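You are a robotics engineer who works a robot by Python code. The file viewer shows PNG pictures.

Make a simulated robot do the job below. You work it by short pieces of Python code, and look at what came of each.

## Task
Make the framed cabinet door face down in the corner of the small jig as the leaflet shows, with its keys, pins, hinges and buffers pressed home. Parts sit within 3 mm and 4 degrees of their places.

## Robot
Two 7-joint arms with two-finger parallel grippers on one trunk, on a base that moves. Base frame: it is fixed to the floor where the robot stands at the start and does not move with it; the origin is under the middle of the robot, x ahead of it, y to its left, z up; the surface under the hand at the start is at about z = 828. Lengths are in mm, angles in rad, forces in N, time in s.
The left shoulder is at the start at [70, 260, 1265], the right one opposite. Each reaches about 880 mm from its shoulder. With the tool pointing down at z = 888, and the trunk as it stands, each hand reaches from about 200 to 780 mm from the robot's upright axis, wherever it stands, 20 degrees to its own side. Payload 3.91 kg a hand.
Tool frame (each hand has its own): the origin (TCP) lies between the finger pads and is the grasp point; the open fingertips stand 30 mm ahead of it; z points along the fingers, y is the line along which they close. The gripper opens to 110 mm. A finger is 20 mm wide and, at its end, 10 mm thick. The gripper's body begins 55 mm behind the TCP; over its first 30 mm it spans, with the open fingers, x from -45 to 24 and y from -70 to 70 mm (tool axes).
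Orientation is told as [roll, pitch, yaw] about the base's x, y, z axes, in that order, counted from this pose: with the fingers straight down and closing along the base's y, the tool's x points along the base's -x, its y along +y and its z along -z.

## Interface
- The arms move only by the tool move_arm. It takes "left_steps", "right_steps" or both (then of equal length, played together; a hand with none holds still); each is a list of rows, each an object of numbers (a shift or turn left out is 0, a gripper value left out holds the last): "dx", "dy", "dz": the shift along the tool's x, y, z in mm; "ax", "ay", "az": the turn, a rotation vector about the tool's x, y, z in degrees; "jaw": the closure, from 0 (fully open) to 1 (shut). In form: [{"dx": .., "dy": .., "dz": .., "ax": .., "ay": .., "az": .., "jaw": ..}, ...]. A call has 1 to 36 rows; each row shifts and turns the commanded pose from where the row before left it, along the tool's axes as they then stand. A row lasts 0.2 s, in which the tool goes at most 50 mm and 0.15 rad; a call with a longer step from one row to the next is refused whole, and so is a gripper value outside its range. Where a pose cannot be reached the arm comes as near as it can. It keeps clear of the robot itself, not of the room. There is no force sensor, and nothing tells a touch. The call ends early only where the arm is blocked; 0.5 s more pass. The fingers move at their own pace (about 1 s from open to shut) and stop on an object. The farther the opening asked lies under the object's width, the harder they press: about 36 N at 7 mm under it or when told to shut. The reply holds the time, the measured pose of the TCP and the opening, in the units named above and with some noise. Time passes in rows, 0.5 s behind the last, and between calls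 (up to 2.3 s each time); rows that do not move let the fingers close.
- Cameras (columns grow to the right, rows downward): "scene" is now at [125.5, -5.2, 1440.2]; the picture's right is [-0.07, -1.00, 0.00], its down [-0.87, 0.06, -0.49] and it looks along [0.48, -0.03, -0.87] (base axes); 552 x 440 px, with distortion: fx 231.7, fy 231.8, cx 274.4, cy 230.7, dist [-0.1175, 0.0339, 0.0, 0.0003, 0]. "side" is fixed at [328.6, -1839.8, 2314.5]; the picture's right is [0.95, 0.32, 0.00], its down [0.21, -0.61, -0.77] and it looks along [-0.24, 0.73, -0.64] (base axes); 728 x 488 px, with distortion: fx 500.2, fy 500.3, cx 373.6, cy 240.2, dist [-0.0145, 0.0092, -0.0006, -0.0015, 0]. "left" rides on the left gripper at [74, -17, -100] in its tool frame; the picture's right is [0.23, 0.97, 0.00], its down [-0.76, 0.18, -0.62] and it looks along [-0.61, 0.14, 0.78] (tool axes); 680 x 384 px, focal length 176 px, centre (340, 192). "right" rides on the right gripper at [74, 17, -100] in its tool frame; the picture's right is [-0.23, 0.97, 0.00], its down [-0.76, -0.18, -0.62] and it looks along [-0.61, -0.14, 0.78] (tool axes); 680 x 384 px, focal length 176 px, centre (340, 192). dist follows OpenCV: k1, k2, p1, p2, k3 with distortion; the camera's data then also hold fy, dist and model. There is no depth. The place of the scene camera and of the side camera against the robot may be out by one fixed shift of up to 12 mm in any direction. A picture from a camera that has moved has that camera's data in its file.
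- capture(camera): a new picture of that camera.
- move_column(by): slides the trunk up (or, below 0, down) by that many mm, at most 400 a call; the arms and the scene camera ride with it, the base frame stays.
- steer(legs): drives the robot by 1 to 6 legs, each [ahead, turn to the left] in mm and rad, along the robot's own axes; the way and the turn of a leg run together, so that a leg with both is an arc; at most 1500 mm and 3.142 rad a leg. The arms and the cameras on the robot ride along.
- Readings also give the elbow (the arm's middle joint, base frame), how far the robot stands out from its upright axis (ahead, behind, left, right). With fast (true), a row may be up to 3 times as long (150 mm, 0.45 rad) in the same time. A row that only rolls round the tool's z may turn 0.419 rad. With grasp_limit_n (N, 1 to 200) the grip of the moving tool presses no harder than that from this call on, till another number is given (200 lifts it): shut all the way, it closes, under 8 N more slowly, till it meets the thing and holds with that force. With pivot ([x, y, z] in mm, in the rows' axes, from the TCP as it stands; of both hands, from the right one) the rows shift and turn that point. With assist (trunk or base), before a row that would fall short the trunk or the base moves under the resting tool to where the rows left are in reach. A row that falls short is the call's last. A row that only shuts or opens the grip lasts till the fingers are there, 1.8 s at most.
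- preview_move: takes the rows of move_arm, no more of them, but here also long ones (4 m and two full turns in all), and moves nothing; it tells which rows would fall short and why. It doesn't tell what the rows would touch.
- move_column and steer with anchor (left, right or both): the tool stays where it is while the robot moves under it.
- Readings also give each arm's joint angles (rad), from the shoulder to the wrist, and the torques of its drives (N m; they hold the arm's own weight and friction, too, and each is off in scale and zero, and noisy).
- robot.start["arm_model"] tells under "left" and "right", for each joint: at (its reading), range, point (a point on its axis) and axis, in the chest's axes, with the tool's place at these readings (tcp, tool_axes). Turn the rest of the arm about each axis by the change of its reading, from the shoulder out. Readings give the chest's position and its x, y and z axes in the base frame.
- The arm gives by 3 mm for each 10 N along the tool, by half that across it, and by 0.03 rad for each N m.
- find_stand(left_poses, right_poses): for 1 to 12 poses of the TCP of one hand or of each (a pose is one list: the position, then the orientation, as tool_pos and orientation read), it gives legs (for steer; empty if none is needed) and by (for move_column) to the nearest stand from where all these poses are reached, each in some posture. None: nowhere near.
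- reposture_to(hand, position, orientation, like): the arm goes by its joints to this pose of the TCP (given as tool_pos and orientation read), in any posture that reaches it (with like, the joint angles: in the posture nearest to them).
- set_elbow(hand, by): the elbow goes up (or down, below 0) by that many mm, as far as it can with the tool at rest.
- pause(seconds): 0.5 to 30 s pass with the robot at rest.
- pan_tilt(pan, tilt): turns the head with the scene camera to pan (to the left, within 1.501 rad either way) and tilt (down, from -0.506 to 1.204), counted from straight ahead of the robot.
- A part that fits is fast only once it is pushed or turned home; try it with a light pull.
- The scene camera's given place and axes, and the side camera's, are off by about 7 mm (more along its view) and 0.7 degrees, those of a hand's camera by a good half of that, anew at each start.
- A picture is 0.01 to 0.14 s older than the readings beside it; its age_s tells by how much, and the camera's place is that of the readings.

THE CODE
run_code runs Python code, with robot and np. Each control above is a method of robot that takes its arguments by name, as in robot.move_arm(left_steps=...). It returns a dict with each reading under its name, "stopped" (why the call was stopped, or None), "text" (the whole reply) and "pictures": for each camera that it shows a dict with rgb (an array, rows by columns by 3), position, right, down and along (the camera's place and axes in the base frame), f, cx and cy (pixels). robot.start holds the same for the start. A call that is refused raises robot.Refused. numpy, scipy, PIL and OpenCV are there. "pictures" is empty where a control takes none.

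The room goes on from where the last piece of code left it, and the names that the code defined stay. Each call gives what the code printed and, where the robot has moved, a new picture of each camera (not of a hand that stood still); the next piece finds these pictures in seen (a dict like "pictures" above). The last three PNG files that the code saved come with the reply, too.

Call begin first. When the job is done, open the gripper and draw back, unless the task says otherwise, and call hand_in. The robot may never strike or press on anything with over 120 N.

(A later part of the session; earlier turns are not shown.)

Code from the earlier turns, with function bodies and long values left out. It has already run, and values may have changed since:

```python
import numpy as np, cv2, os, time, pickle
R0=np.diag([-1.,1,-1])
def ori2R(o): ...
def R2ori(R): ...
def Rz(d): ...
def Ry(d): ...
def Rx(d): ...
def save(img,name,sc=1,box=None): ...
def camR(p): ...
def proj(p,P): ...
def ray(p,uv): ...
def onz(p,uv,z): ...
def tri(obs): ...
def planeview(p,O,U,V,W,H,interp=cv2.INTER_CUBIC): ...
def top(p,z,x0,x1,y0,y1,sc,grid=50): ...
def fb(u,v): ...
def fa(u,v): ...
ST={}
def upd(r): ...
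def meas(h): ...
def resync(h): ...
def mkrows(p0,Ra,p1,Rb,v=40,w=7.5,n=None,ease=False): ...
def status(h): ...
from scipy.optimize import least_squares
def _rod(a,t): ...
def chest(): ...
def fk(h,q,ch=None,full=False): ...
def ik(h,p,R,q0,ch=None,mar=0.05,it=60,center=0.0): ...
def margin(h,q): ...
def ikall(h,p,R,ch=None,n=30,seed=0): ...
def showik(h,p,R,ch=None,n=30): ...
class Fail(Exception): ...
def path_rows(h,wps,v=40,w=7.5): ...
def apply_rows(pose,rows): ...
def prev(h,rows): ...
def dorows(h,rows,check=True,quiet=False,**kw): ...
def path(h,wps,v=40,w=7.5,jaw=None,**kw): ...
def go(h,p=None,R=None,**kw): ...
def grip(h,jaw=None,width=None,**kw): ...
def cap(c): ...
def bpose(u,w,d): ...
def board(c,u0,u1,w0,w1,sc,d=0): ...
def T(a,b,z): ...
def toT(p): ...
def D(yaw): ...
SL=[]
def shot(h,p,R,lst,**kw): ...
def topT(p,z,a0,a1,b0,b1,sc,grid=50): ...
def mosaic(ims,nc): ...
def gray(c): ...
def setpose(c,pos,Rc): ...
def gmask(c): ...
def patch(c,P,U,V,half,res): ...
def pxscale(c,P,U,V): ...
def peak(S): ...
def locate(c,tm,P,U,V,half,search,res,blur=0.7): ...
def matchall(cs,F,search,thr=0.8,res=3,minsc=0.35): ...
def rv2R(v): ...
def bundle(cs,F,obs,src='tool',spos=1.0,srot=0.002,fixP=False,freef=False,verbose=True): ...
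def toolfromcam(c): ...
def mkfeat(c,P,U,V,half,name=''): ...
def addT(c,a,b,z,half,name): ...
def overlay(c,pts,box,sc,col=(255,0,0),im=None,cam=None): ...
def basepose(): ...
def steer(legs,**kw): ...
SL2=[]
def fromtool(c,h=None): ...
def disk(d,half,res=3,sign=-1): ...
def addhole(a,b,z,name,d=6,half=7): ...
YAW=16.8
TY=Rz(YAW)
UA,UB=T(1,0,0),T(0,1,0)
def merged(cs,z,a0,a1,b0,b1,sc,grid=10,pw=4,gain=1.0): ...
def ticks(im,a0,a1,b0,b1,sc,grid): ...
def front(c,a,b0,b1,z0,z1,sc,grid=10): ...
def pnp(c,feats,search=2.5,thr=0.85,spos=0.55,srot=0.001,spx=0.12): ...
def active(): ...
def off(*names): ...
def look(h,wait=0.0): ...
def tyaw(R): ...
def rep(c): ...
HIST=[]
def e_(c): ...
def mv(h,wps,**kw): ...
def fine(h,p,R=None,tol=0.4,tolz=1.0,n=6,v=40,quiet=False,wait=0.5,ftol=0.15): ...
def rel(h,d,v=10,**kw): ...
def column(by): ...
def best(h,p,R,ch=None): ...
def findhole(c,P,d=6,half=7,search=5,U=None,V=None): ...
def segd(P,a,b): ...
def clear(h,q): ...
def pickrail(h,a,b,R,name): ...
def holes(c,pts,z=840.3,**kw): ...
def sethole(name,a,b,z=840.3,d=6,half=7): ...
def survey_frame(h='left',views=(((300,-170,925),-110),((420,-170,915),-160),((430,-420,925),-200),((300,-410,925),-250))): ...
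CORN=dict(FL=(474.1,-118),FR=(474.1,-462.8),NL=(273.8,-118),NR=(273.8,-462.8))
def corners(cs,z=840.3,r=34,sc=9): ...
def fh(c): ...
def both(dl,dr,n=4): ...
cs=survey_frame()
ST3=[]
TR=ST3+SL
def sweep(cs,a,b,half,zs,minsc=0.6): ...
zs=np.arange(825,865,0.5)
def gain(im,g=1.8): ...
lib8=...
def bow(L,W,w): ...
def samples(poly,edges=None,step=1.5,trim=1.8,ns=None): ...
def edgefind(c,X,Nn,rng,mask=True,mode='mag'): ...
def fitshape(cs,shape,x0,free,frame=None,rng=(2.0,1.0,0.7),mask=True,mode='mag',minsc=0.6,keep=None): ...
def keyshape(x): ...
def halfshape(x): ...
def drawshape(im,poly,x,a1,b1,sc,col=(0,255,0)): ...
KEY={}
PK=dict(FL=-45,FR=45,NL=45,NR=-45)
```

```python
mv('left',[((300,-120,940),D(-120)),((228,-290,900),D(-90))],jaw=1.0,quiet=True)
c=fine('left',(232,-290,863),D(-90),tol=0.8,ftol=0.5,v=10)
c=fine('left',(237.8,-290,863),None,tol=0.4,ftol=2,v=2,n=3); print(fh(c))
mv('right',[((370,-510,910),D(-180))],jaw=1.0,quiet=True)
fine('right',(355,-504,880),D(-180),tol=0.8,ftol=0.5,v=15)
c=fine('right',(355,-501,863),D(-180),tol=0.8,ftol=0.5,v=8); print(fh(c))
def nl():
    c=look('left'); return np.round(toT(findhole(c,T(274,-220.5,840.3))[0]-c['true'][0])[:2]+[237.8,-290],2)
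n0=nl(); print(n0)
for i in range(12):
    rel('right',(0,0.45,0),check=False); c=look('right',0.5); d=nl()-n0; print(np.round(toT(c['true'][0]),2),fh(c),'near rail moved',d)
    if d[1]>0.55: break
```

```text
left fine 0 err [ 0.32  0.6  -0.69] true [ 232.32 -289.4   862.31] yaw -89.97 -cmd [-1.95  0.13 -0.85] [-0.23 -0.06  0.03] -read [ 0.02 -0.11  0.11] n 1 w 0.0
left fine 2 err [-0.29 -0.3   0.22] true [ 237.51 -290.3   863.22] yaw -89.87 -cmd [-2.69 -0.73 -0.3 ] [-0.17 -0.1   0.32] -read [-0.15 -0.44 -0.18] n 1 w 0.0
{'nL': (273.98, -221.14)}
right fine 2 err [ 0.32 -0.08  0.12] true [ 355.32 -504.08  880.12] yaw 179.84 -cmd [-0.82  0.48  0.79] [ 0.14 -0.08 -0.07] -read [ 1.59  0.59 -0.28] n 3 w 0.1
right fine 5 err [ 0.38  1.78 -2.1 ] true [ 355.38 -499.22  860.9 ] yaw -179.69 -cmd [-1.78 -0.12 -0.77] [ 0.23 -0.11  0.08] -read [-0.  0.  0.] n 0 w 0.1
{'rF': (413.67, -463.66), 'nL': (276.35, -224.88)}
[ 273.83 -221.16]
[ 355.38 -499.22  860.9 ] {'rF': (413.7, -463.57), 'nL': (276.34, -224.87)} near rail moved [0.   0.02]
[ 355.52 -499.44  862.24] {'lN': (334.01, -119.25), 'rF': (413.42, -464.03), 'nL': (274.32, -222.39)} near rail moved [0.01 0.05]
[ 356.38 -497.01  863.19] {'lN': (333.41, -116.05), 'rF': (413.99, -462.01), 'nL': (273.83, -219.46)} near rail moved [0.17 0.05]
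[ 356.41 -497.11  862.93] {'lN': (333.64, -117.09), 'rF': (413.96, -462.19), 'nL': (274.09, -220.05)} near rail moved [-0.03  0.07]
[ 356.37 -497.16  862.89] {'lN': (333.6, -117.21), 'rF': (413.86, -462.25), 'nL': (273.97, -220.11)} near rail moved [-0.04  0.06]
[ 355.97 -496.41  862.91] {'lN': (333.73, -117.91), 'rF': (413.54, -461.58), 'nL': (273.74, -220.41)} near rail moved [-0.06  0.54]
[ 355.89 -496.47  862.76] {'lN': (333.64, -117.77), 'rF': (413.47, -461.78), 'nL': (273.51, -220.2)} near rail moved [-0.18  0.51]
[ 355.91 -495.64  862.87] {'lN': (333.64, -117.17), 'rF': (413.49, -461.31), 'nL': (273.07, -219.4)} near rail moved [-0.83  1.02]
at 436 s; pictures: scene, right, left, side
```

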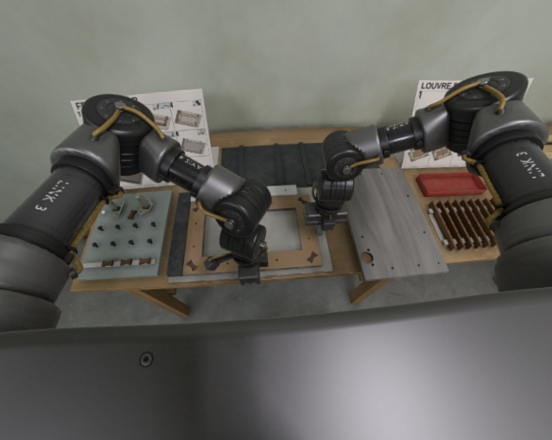

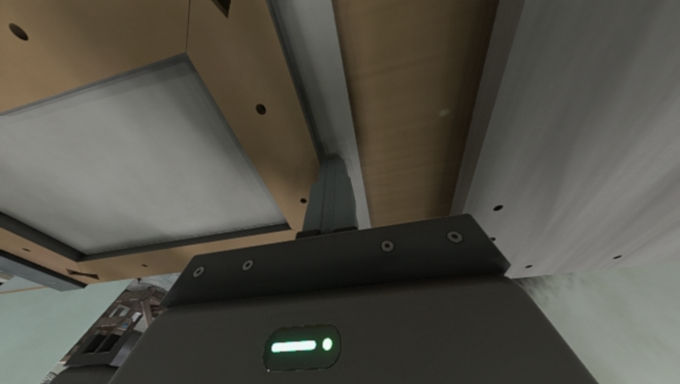

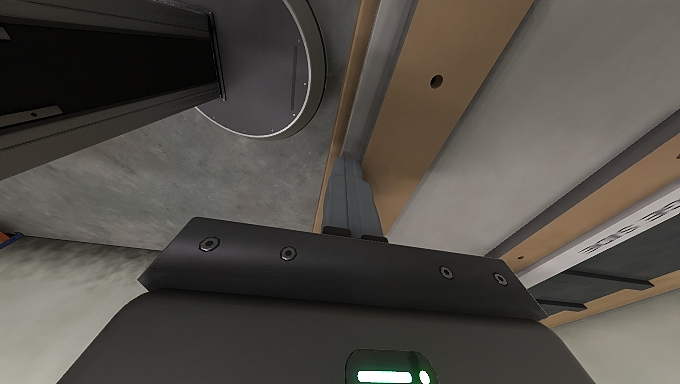

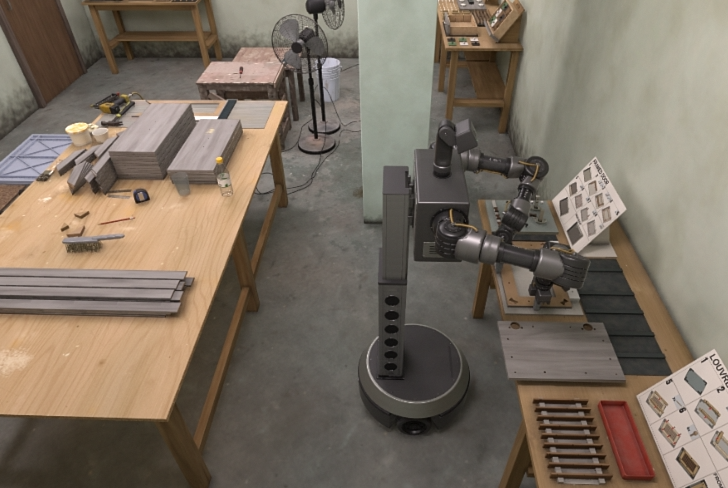

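```python
def nl2():
    c=look('left',0.5); return np.round(toT(findhole(c,T(274,-220.5,840.3))[0])[:2],2),np.round(toT(c['true'][0]),2)
print(nl2())
for i in range(5):
    rel('left',(0.45,0,0),check=False); x=nl2(); c=look('right'); print(x,np.round(toT(c['true'][0]),2),fh(c))
    if x[0][0]>273.45: break
both((-8,0,0),(0,-8,0)); both((0,0,50),(0,0,50),3)
mv('right',[((380,-640,960),D(-180))],quiet=True)
cs=survey_frame(views=(((315,-175,910),-110),((425,-170,905),-160),((425,-415,905),-200),((310,-405,910),-250)))
for c in cs: print(c['nobs'],fh(c))
def pockets(cs):
    out={}
    for k,(a,b) in CORN.items():
        hs=[fitshape(cs,halfshape,[a,b,840.3,PK[k]+th,32.3,20.5,10.6],[0,1],mode='up',minsc=0.9)[0] for th in(0,180)]
        d=Rz(-PK[k])[:2,:2]@(hs[0][:2]-hs[1][:2]); out[k]=(hs[0][:2]+hs[1][:2])/2; print(k,np.round(hs[0][:2],2),np.round(hs[1][:2],2),'gap %.2f offset %.2f'%tuple(d))
    return out
PC=pockets(cs)
save(corners(cs),'a.png')
```

```text
(array([ 273.  , -219.79]), array([ 237.79, -289.66,  863.19]))
(array([ 272.78, -220.13]), array([ 237.9 , -289.98,  863.07])) [ 355.86 -495.66  862.82] {'lN': (333.82, -117.41), 'rF': (413.44, -461.32), 'nL': (273.22, -219.65)}
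(array([ 272.9 , -220.08]), array([ 238.02, -289.92,  863.11])) [ 355.84 -495.7   862.81] {'lN': (333.83, -117.36), 'rF': (413.44, -461.4), 'nL': (273.17, -219.59)}
(array([ 272.88, -219.91]), array([ 238.01, -289.81,  863.03])) [ 355.62 -495.71  862.51] {'lN': (333.95, -120.66), 'rF': (413.27, -461.59), 'nL': (273.78, -221.71)}
(array([ 272.87, -219.94]), array([ 238.01, -289.82,  863.03])) [ 355.77 -495.56  862.69] {'lN': (334.1, -120.49), 'rF': (413.42, -461.31), 'nL': (274.1, -221.77)}
(array([ 272.62, -220.11]), array([ 238.08, -290.05,  862.78])) [ 355.83 -495.62  862.86] {'lN': (333.87, -118.76), 'rF': (413.44, -461.21), 'nL': (273.57, -220.44)}
7 {'fL': (473.98, -220.26), 'lF': (414.03, -117.8), 'lN': (333.96, -117.62)}
10 {'fL': (474.04, -220.11), 'fR': (473.99, -359.78), 'lF': (413.82, -117.72), 'lN': (333.76, -117.69)}
11 {'fL': (473.99, -220.23), 'fR': (474.12, -360.18), 'lF': (414.05, -117.67), 'lN': (334.33, -117.8), 'rF': (413.53, -461.9)}
6 {'fL': (474.09, -220.49), 'fR': (473.84, -360.14), 'rN': (333.88, -461.94)}
FL [ 474.08 -117.88] [ 474.27 -117.8 ] gap -0.08 offset -0.19
FR [ 474.03 -462.33] [ 473.73 -462.25] gap 0.15 offset -0.27
NL [ 273.6  -117.54] [ 273.43 -117.76] gap 0.28 offset 0.03
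NR [ 273.78 -461.73] [ 273.08 -462.61] gap -0.13 offset 1.11
at 454 s; pictures: scene, right, left, side, a.png
```

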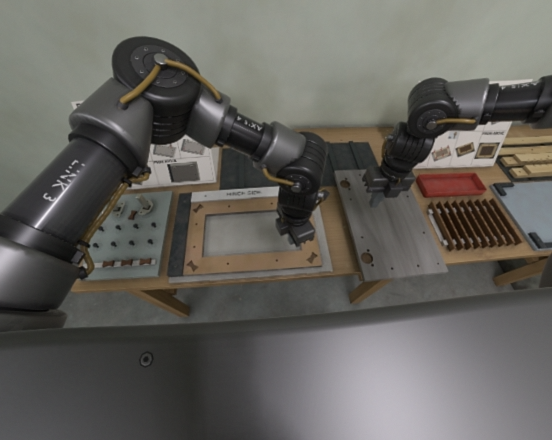

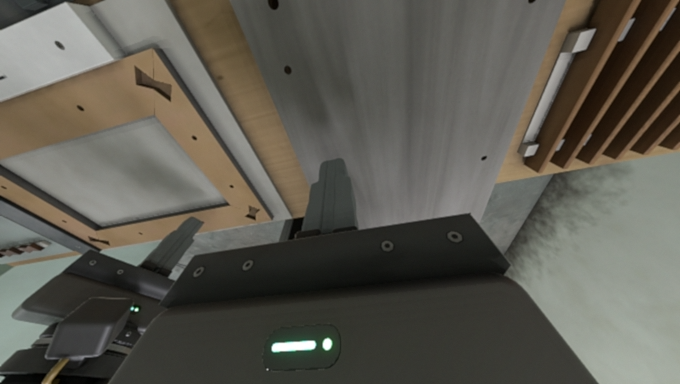

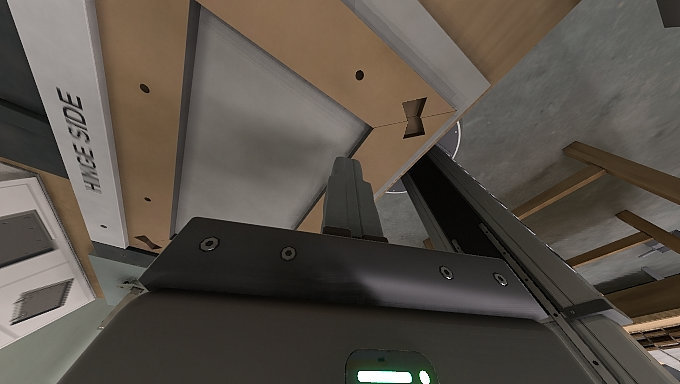

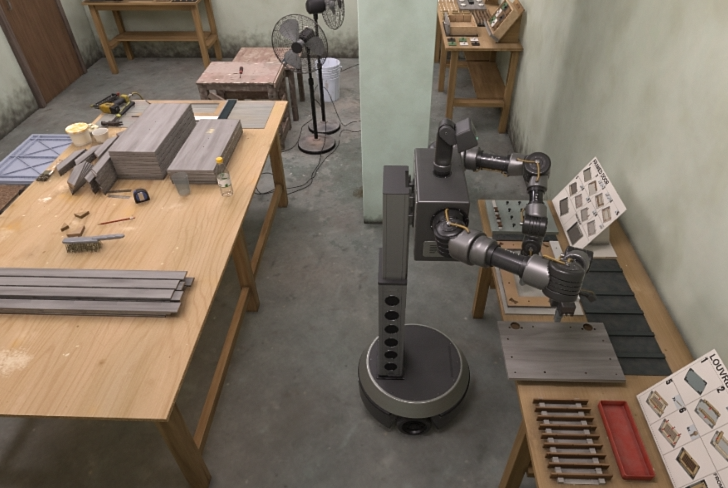

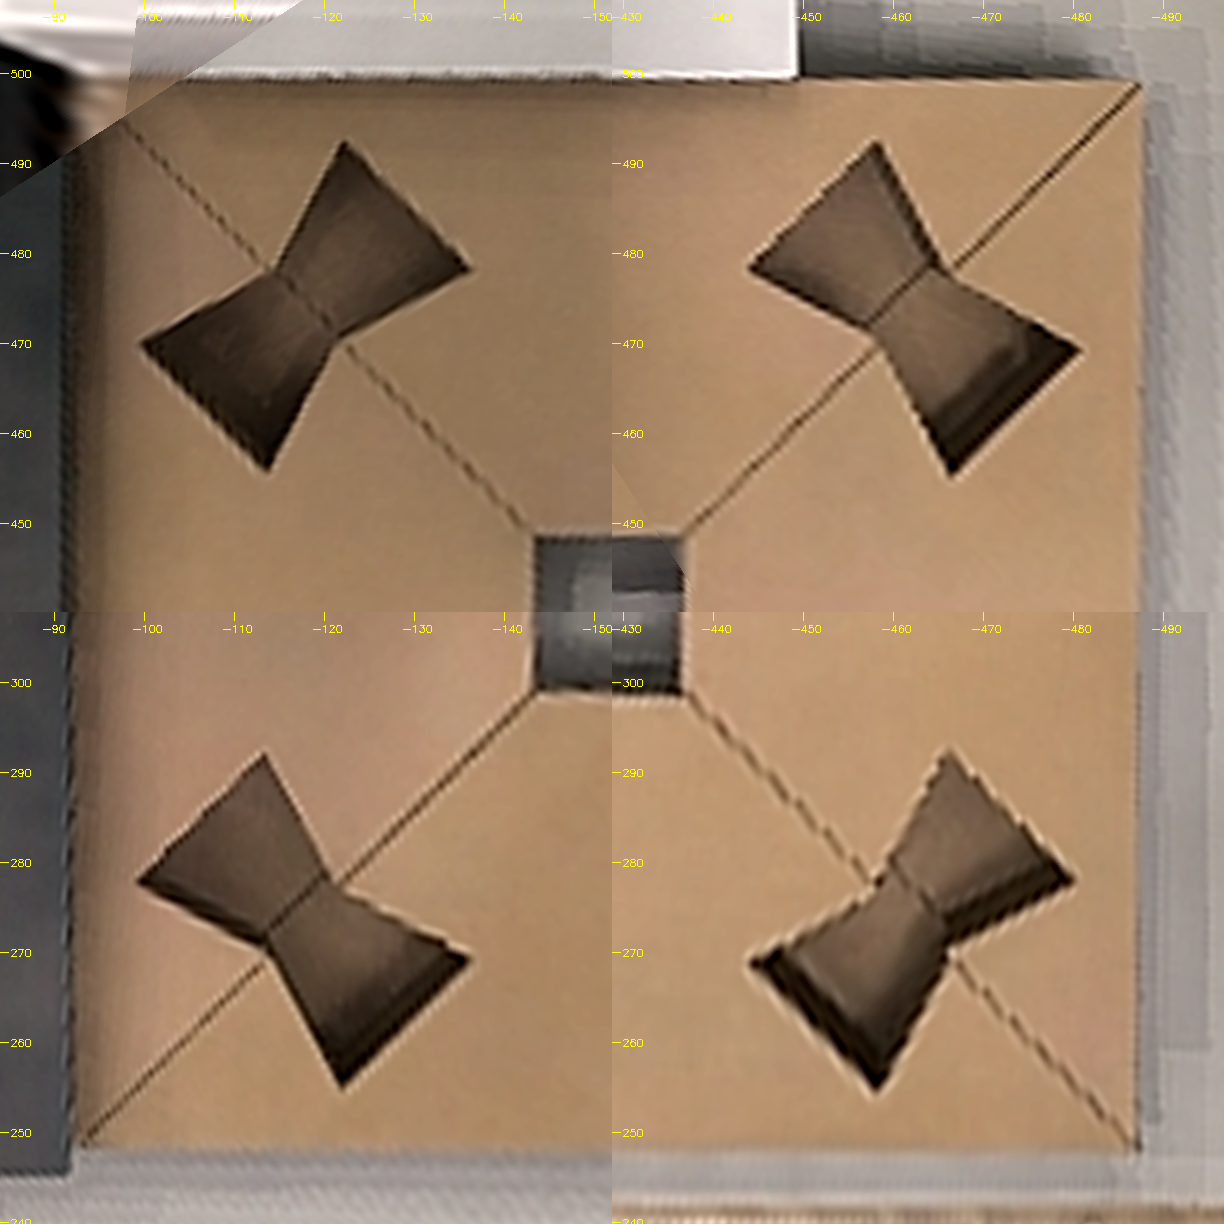

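```python
def chestat(a,b,hd,z=1270): return T(a,b,z),Rz(YAW+hd)
tg=[('k1',(294,138,877)),('k3',(294,22,877)),('k0',(468,105,870)),('pinFL',(422,195,877)),('buf',(536,209,874)),('hinge',(490,165,930)),('FL',(474,-118,870)),('FR',(474,-462,870)),('NL',(274,-118,870)),('NR',(274,-462,870)),('NLup',(274,-118,930))]
for st in[(-92,-329,0),(-40,-329,0),(-40,-329,-10),(-20,-329,-20),(-40,-250,-20),(-40,-329,-10,1220)]:
    out=[]
    for n,p in tg:
        q,e=ik('left',T(*p),D(-180),[1.6,0.3,-2.05,1.8,-1.1,0,0],chestat(*st),center=0.1); out.append(f"{n}:{margin('left',q):.2f}" if e<1 else f"{n}:X{e:.0f}")
    print(st,' '.join(out))
```

```text
(-92, -329, 0) k1:0.35 k3:0.36 k0:0.39 pinFL:0.38 buf:0.16 hinge:0.33 FL:0.40 FR:X143 NL:0.31 NR:X7 NLup:0.19
(-40, -329, 0) k1:0.34 k3:0.22 k0:0.39 pinFL:0.37 buf:0.38 hinge:0.33 FL:0.41 FR:X31 NL:0.15 NR:X20 NLup:X8
(-40, -329, -10) k1:0.33 k3:0.12 k0:0.37 pinFL:0.35 buf:0.38 hinge:0.27 FL:0.39 FR:0.19 NL:X8 NR:0.11 NLup:X55
(-20, -329, -20) k1:0.27 k3:X12 k0:0.39 pinFL:0.51 buf:0.38 hinge:0.16 FL:0.36 FR:0.40 NL:X56 NR:0.20 NLup:X114
(-40, -250, -20) k1:0.12 k3:X27 k0:0.35 pinFL:0.39 buf:0.36 hinge:0.21 FL:0.38 FR:0.20 NL:X25 NR:0.11 NLup:X74
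(-40, -329, -10, 1220) k1:0.14 k3:X14 k0:0.29 pinFL:0.22 buf:0.30 hinge:0.19 FL:0.37 FR:0.20 NL:X48 NR:0.11 NLup:X85
at 454 s; pictures: none, as the robot has not moved
```

```python
for st in[(-92,-329,-15),(-70,-329,-15)]:
    out=[]
    for n,p in tg:
        q,e=ik('left',T(*p),D(-180),[1.6,0.3,-2.05,1.8,-1.1,0,0],chestat(*st),center=0.1); out.append(f"{n}:{margin('left',q):.2f}" if e<1 else f"{n}:X{e:.0f}")
    print(st,' '.join(out))
sethole('fL',474.03,-220.2); sethole('fR',474.05,-360.15); sethole('lF',413.95,-117.72); sethole('lN',333.9,-117.62); sethole('rF',413.6,-462.1); sethole('rN',333.75,-461.9); sethole('nL',273.35,-220.1); sethole('nR',273.2,-360.15)
# pins as marks (dark discs seen from above)
PINS={}
for i,b in enumerate((21,79,137,195)):
    for j,a in enumerate((358.5,416.5)):
        PINS[(j,i)]=(a,b)
def circle(x):
    t=np.linspace(0,2*np.pi,28,endpoint=False); N=np.c_[np.cos(t),np.sin(t)]; return N*x[4]/2,N
mv('left',[((300,-100,940),D(-180))],quiet=True)
steer([[15,0],[0,np.radians(-15)]])
mv('left',[((294,22,915),D(-90))],jaw=1-36/110)
c=fine('left',(294,22.4,900),D(-90),tol=0.8,ftol=0.5,v=15)
print(fitshape([c],keyshape,[294,22.4,851,90,31.7,19.6,9.6],[0,1,3]),fitshape([c],keyshape,[294,80.3,851,90,31.7,19.6,9.6],[0,1,3]))
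save(c['rgb'],'a.png',4,(200,0,500,240))
```

```text
(-92, -329, -15) k1:0.42 k3:0.22 k0:0.37 pinFL:0.36 buf:0.38 hinge:0.27 FL:0.39 FR:0.27 NL:0.10 NR:0.24 NLup:X26
(-70, -329, -15) k1:0.38 k3:0.16 k0:0.37 pinFL:0.36 buf:0.38 hinge:0.25 FL:0.39 FR:0.29 NL:X1 NR:0.21 NLup:X48
base [ -77.9 -330.6  -15.1] chest [ -80.817 -329.609 1265.6  ] t 458.9
left t=462.6 pos [277.7 107.8 914.7] ori [  0.2   0.  -73.1] w 35.9 err [ 0.2  0.3 -0.6] rot [ 0.  -0.2  0.1] q [1.73, 1.398, -2.199, 2.417, -1.22, -0.332, 1.216]
left fine 1 err [-0.11  0.36  0.63] true [293.89  22.76 900.63] yaw -89.97 -cmd [ 0.75 -0.01 -0.73] [-0.11 -0.13  0.01] -read [ 0.22  0.48 -0.77] n 11 w 35.9
(array([294.104,  22.083, 851.   ,  88.594,  31.7  ,  19.6  ,   9.6  ]), {'n': 45, 'views': 1, 'mad': 0.11}) (array([294.405,  80.204, 851.   ,  90.887,  31.7  ,  19.6  ,   9.6  ]), {'n': 41, 'views': 1, 'mad': 0.24})
at 465 s; pictures: scene, right, left, side, a.png
```

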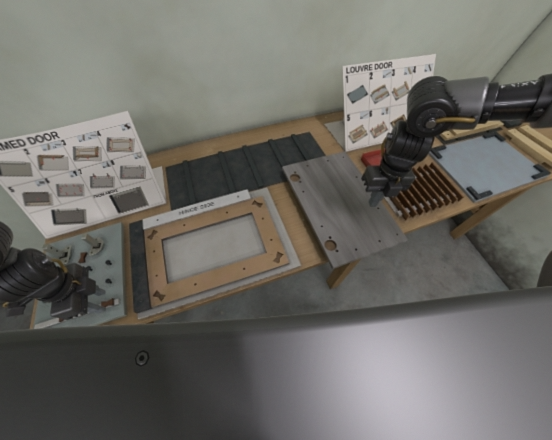

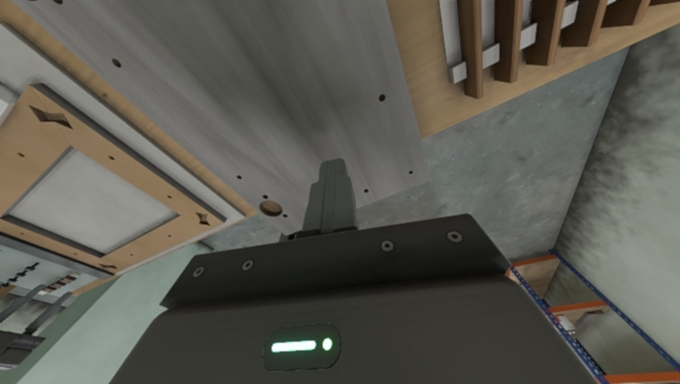

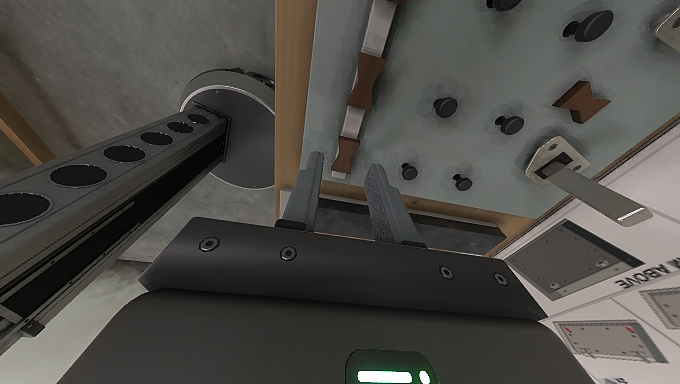

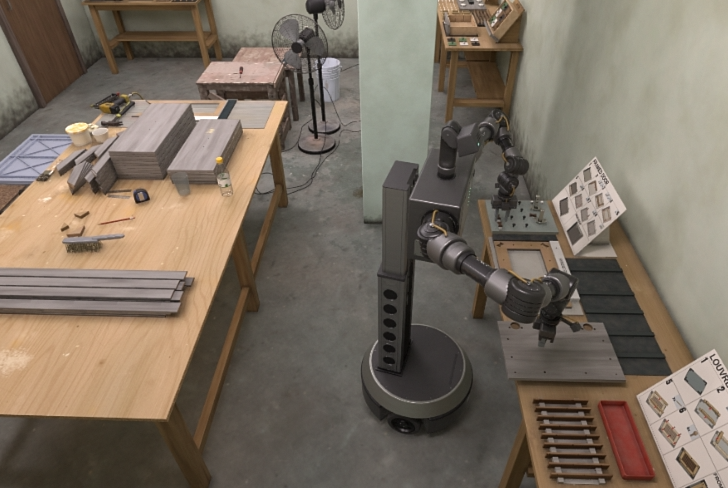

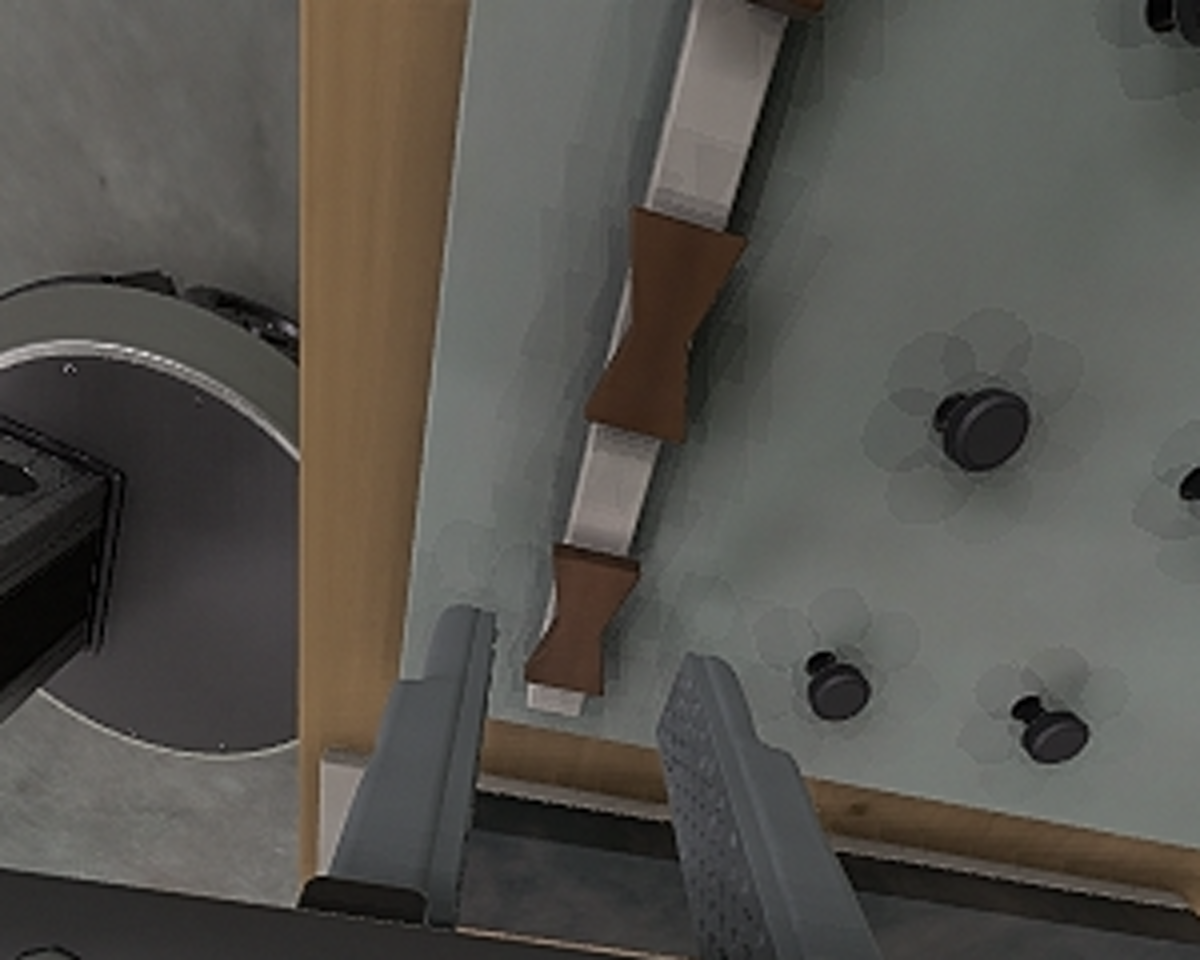

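```python
TOOLF=np.diag([1.,-1,-1])   # x,-y,-z of the tool: a right-handed frame with z up
def toolframe(c):
    p,R=c['true']; return p,R@TOOLF
def keyinhand(c,zt,x0=(0,0,0)):
    def keep(c,X,N):
        p,R=c['true']; L=(X-p)@R
        return (L[:,0]>-3)|(L[:,0]<-14)
    return fitshape([c],keyshape,[x0[0],x0[1],zt,x0[2],31.7,19.6,9.6],[0,1,3],frame=toolframe,mask=False,keep=keep,mode=(-1,0.5,0.5),rng=(1.5,1.0,0.7))
def toolview(c,z,r=25,sc=14,g=1.8):
    p,A=toolframe(c); im=planeview(c,p+A@[r,r,z],-A[:,1]/sc,-A[:,0]/sc,2*r*sc,2*r*sc); return gain(im,g)
c=fine('left',(294,22.4,877),D(-90),tol=0.5,ftol=0.5,v=8,tolz=0.4)
grip('left',1.0); c=look('left',0.5); print(rep(c)); zt=851-c['true'][0][2]; print('zt',zt)
x,i=keyinhand(c,zt); print(x,i); im1=drawshape(toolview(c,zt),bow(*x[4:7]),x,25,25,14)
rel('left',(0,0,10),v=5); rel('left',(0,0,25),v=15); c=look('left',0.5)
x,i=keyinhand(c,zt); print(x,i,c['w']); im2=drawshape(toolview(c,zt),bow(*x[4:7]),x,25,25,14)
save(np.hstack([im1,im2]),'a.png'); save(gain(c['rgb']),'b.png',8,(290,110,410,220))
```

```text
left fine 5 err [ 0.71 -0.13 -0.41] true [294.71  22.27 876.59] yaw -89.99 -cmd [ 1.42 -0.54 -0.29] [-0.07 -0.17  0.13] -read [ 0.73 -0.01 -0.11] n 5 w 35.9
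left t=472.7 pos [275.1 106.3 876.6] ori [  0.2  -0.2 -73.1] w 14.8 err [ 0.9 -0.3 -0.3] rot [-0.1 -0.3  0.2] q [1.573, 1.365, -2.192, 2.347, -1.096, -0.422, 1.145]
true [294.73  22.32 876.41] yaw -89.99 -cmd [ 1.44 -0.49 -0.47] [-0.03 -0.18  0.13] -read [ 0.65  0.07 -0.19] n 6 w 14.8
zt -25.412560351371667
[  0.026   0.123 -25.413  -0.555  31.7    19.6     9.6  ] {'n': 25, 'views': 1, 'mad': 0.15}
[  0.131   0.242 -25.413  -0.727  31.7    19.6     9.6  ] {'n': 19, 'views': 1, 'mad': 0.11} 14.8
at 475 s; pictures: scene, left, side, a.png, b.png
```

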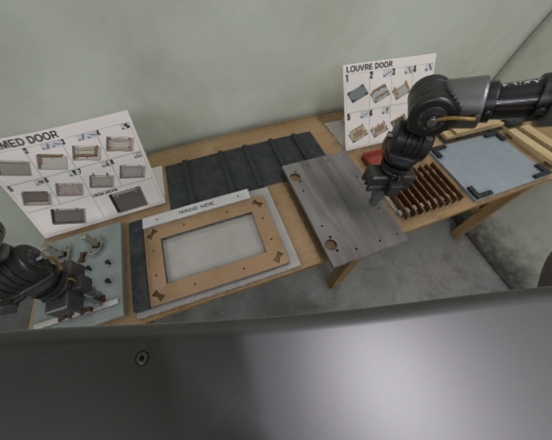

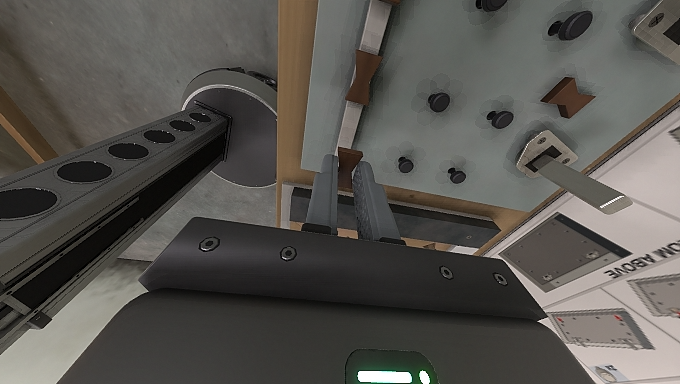

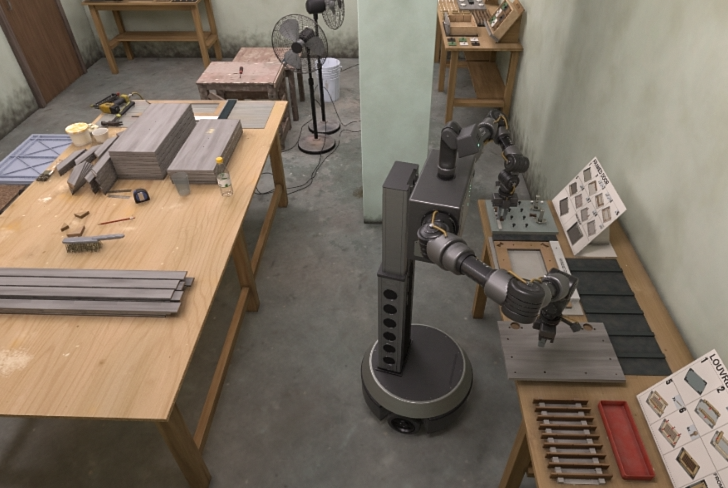

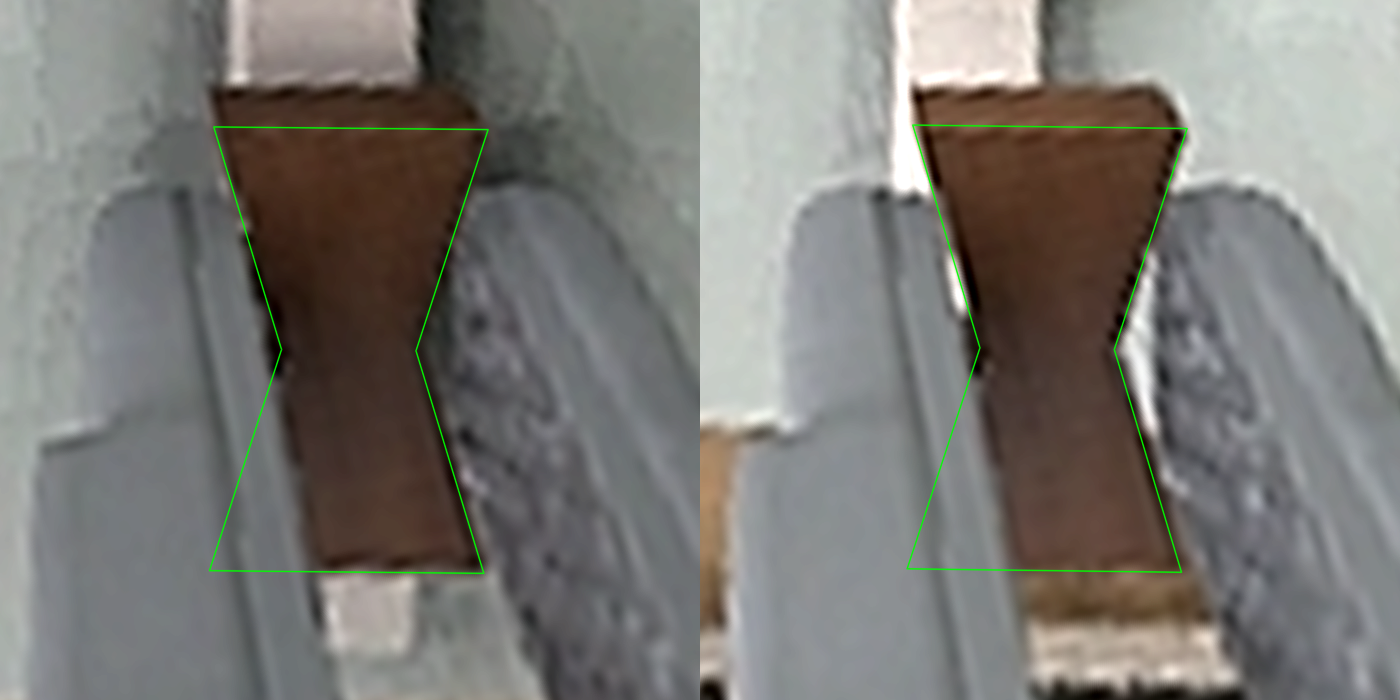

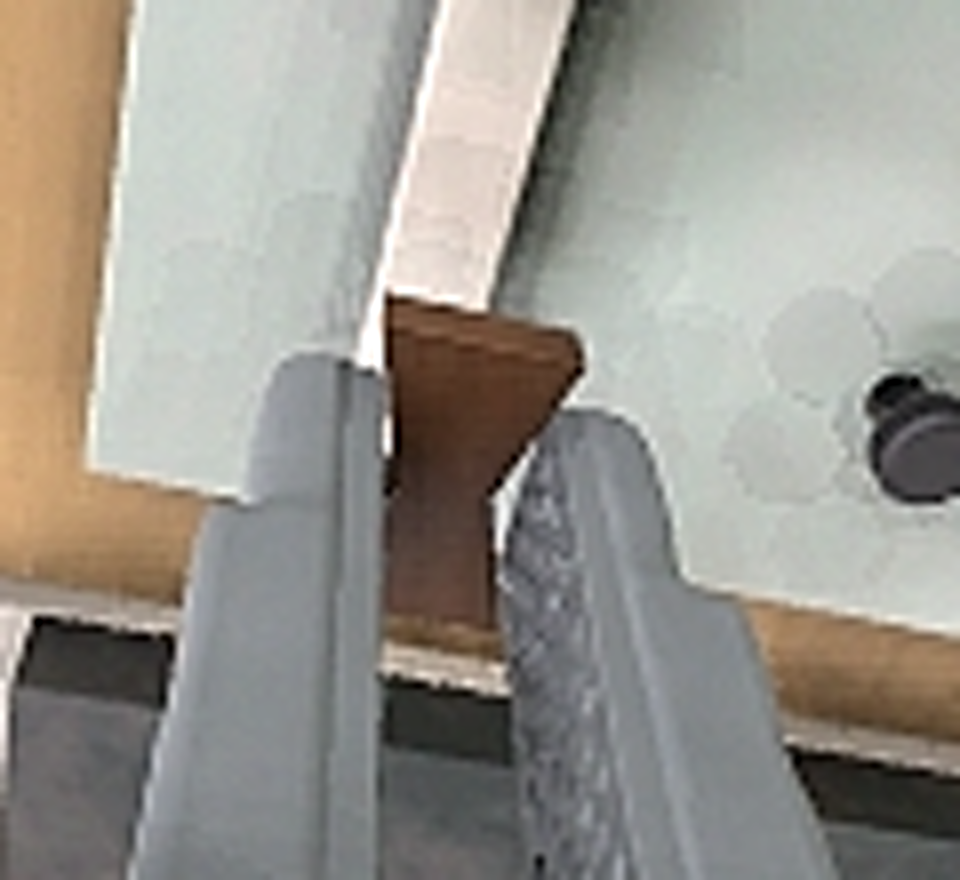

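```python
def xdir(yaw): return (Rz(yaw)@R0[:,0])
def keyhover(k,yaw,zt,inh=(0,0)):
    a,b=PC[k]; xd=xdir(yaw); p=np.array([a,b,0.])-xd*30+[0,0,890]
    mv('left',[((p[0],p[1],915),D(yaw)),(p,None)],quiet=True); c=look('left',0.7); print(rep(c),c.get('seen'))
    hs=[fitshape([c],halfshape,[a,b,840.3,PK[k]+th,32.3,20.5,10.6],[0,1],mode='up',minsc=0.7)[0] for th in(0,180)]
    d=Rz(-PK[k])[:2,:2]@(hs[0][:2]-hs[1][:2]); m=(hs[0][:2]+hs[1][:2])/2; print(k,'pocket',m,'before',PC[k],'gap/offset',d)
    PC[k]=(m+PC[k])/2
    tgt=np.r_[PC[k],0]-Rz(yaw)@R0@TOOLF@np.r_[inh,0]
    zc=840.3-zt+7.6
    fine('left',tgt+[0,0,zc+8],D(yaw),tol=0.7,ftol=0.3,v=15,quiet=True)
    c=fine('left',tgt+[0,0,zc+1.5],D(yaw),tol=0.22,ftol=0.4,v=4,tolz=0.6,n=10)
    return tgt,zc,c
tgt,zc,c=keyhover('FL',-225,zt,(0.05,0.1))
def pview(c,k,z=840.3): 
    a,b=PC[k]; return drawshape(gain(topT(c,z,a-25,a+25,b-25,b+25,14,10),1.6),bow(32.3,20.5,10.6),np.array([a,b,0,PK[k]]),a+25,b+25,14)
save(np.hstack([pview(c,'FL'),drawshape(toolview(c,zt),bow(31.7,19.6,9.6),np.array([0.05,0.1,0,0]),25,25,14)]),'a.png')
```

```text
true [452.5  -95.51 891.19] yaw 135.18 -cmd [0.97 0.57 0.9 ] [-0.32  0.06  0.18] -read [ 0.33  0.06 -0.41] n 6 w 14.8 ['h2far', 'bscrewfar', 'wscrewL', 'h1far', 'fL', 'nL']
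FL pocket [ 474.396 -117.893] before [ 474.171 -117.839] gap/offset [-0.105 -0.181]
left fine 9 err [ 0.28 -0.52  0.1 ] true [ 474.46 -118.42  874.91] yaw 134.70 -cmd [ 1.31 -0.35 -0.71] [-0.25  0.14 -0.06] -read [ 0.17  0.44 -0.79] n 6 w 14.8
at 494 s; pictures: scene, left, side, a.png
```

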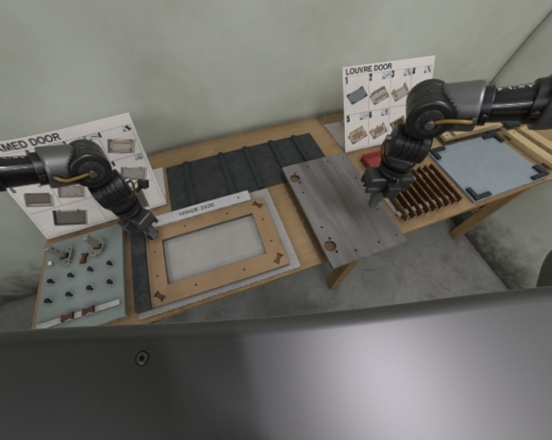

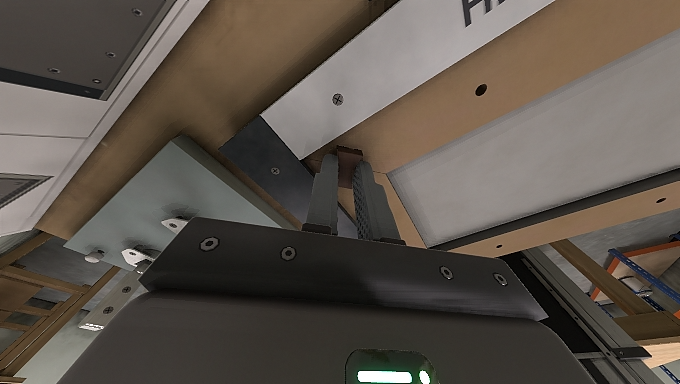

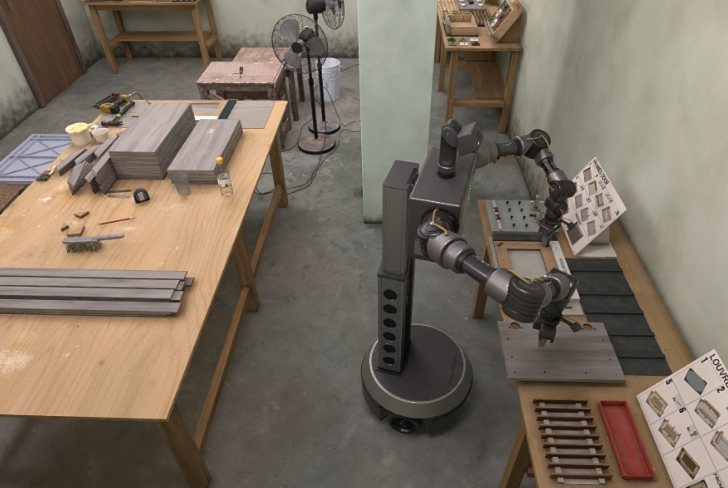

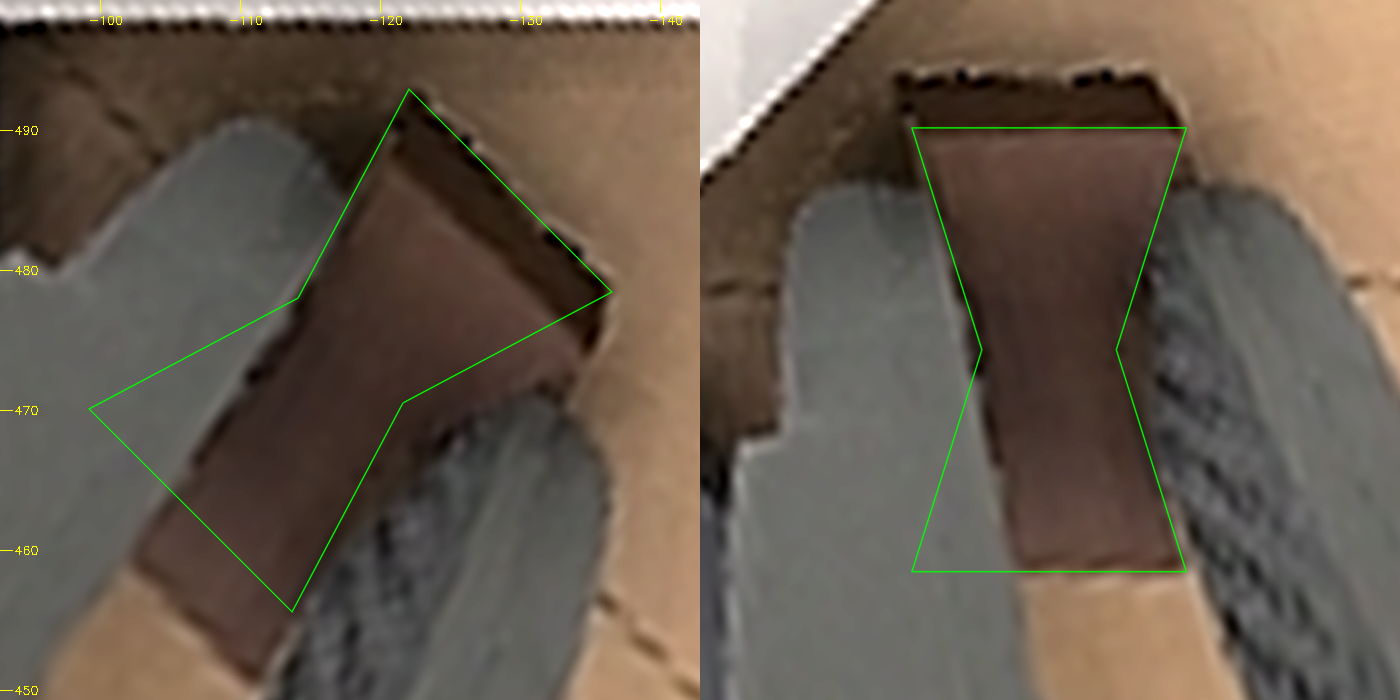

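```python
for h_ in HIST[-10:]: print(np.round(toT(h_['true'][0])-tgt,2),np.round(toT(h_['cmd'][0])-tgt,2),round(tyaw(h_['true'][1]),2))
rel('left',(-0.15,0.3,-4.2),v=1.5,check=False); c=look('left',0.5); print(rep(c),'depth',zc-c['true'][0][2],np.round(toT(c['true'][0])-tgt,2))
save(np.hstack([pview(c,'FL'),drawshape(toolview(c,zt),bow(31.7,19.6,9.6),np.array([0.05,0.1,0,0]),25,25,14)]),'a.png')
```

```text
[  0.39   0.38 874.45] [ -0.94  -0.03 875.03] 135.2
[ -0.62   0.84 875.26] [ -1.21  -0.29 875.28] 135.16
[  0.15  -0.46 874.95] [ -0.78  -0.88 874.97] 135.21
[  0.31  -0.57 874.79] [ -0.88  -0.55 874.87] 134.72
[  0.48  -0.65 873.69] [ -1.1   -0.16 874.89] 134.66
[  0.05   0.58 875.58] [ -1.43   0.29 875.68] 135.22
[  0.16   0.56 874.45] [ -1.47  -0.11 875.14] 135.22
[ -0.04  -0.43 874.23] [ -1.58  -0.5  875.39] 135.21
[ -0.74  -0.05 875.07] [ -1.55  -0.2  875.8 ] 134.7
[  0.28  -0.52 874.91] [ -1.03  -0.17 875.62] 134.7
true [ 474.11 -118.05  872.35] yaw 134.69 -cmd [ 1.11 -0.28  0.93] [-0.28  0.05 -0.07] -read [-0.23  0.3  -0.85] n 5 w 14.8 depth 0.9597798930732324 [ -0.07  -0.15 872.35]
at 495 s; pictures: scene, side, a.png
```

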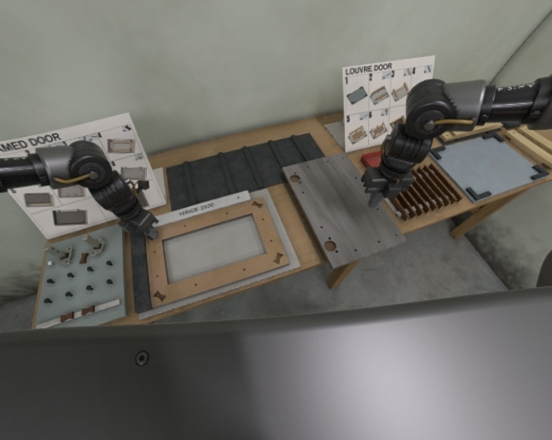

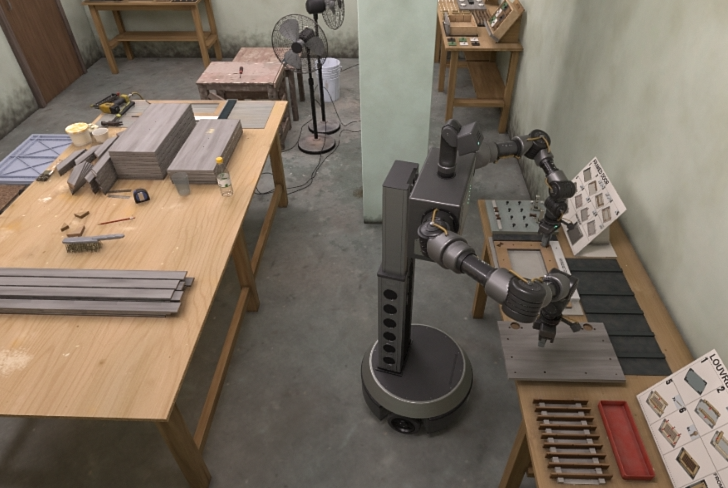

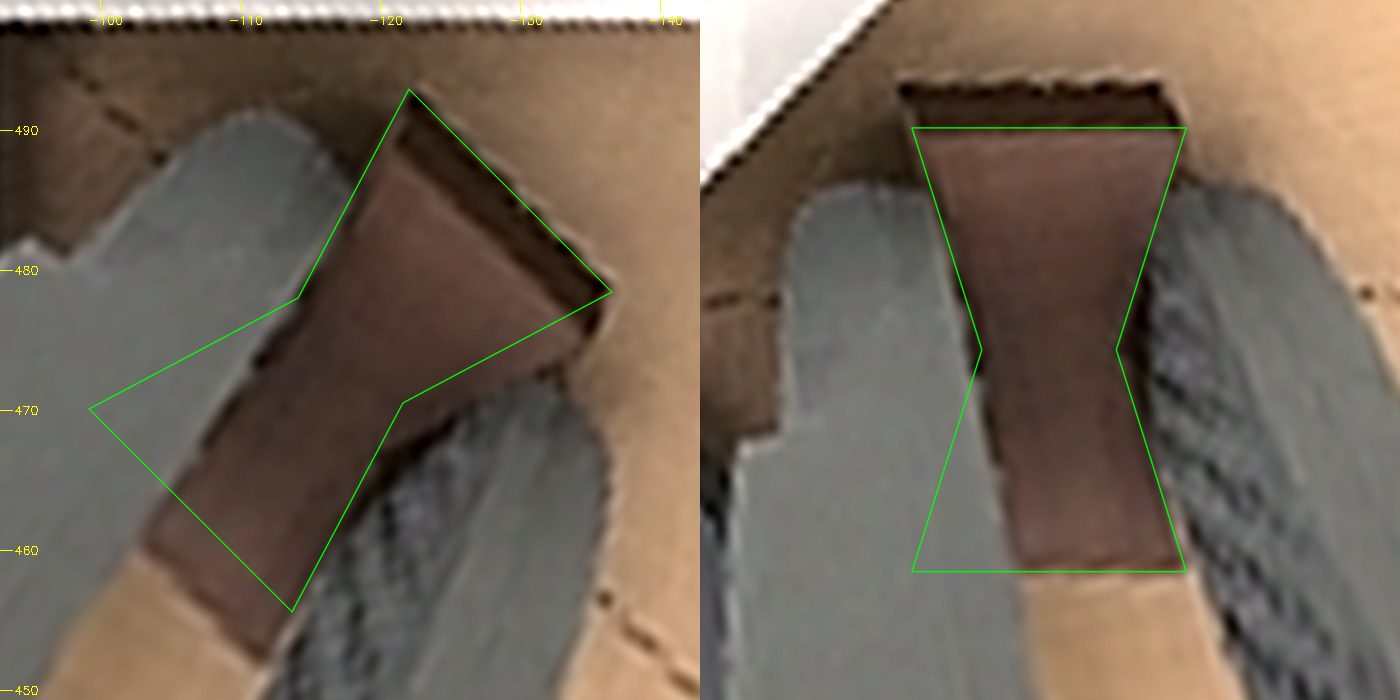

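```python
def pr(c,tgt,zc,z0=-0.5):
    p=toT(c['true'][0]); return f"xy {np.round(p[:2]-tgt[:2],2)} depth {zc-p[2]:.2f} force~{(p[2]-c['cmd'][0][2]-z0)/0.3:.0f} N w {c['w']} n {c['nobs']} tq {ST['left_joint torques'][:4]}"
for i in range(4):
    rel('left',(0,0,-2),v=1,check=False); c=look('left',0.5); print(pr(c,tgt,zc),keyinhand(c,zt)[0][:4])
    if zc-c['true'][0][2]>2.3: break
save(np.hstack([pview(c,'FL'),drawshape(toolview(c,zt),bow(31.7,19.6,9.6),np.array([0.05,0.1,0,0]),25,25,14)]),'a.png')
```

```text
xy [-0.01 -0.07] depth 3.42 force~3 N w 14.8 n 4 tq [17.93, -0.76, 8.55, 0.11] [ -0.019  -0.59  -25.413   2.182]
at 496 s; pictures: scene, side, a.png
```

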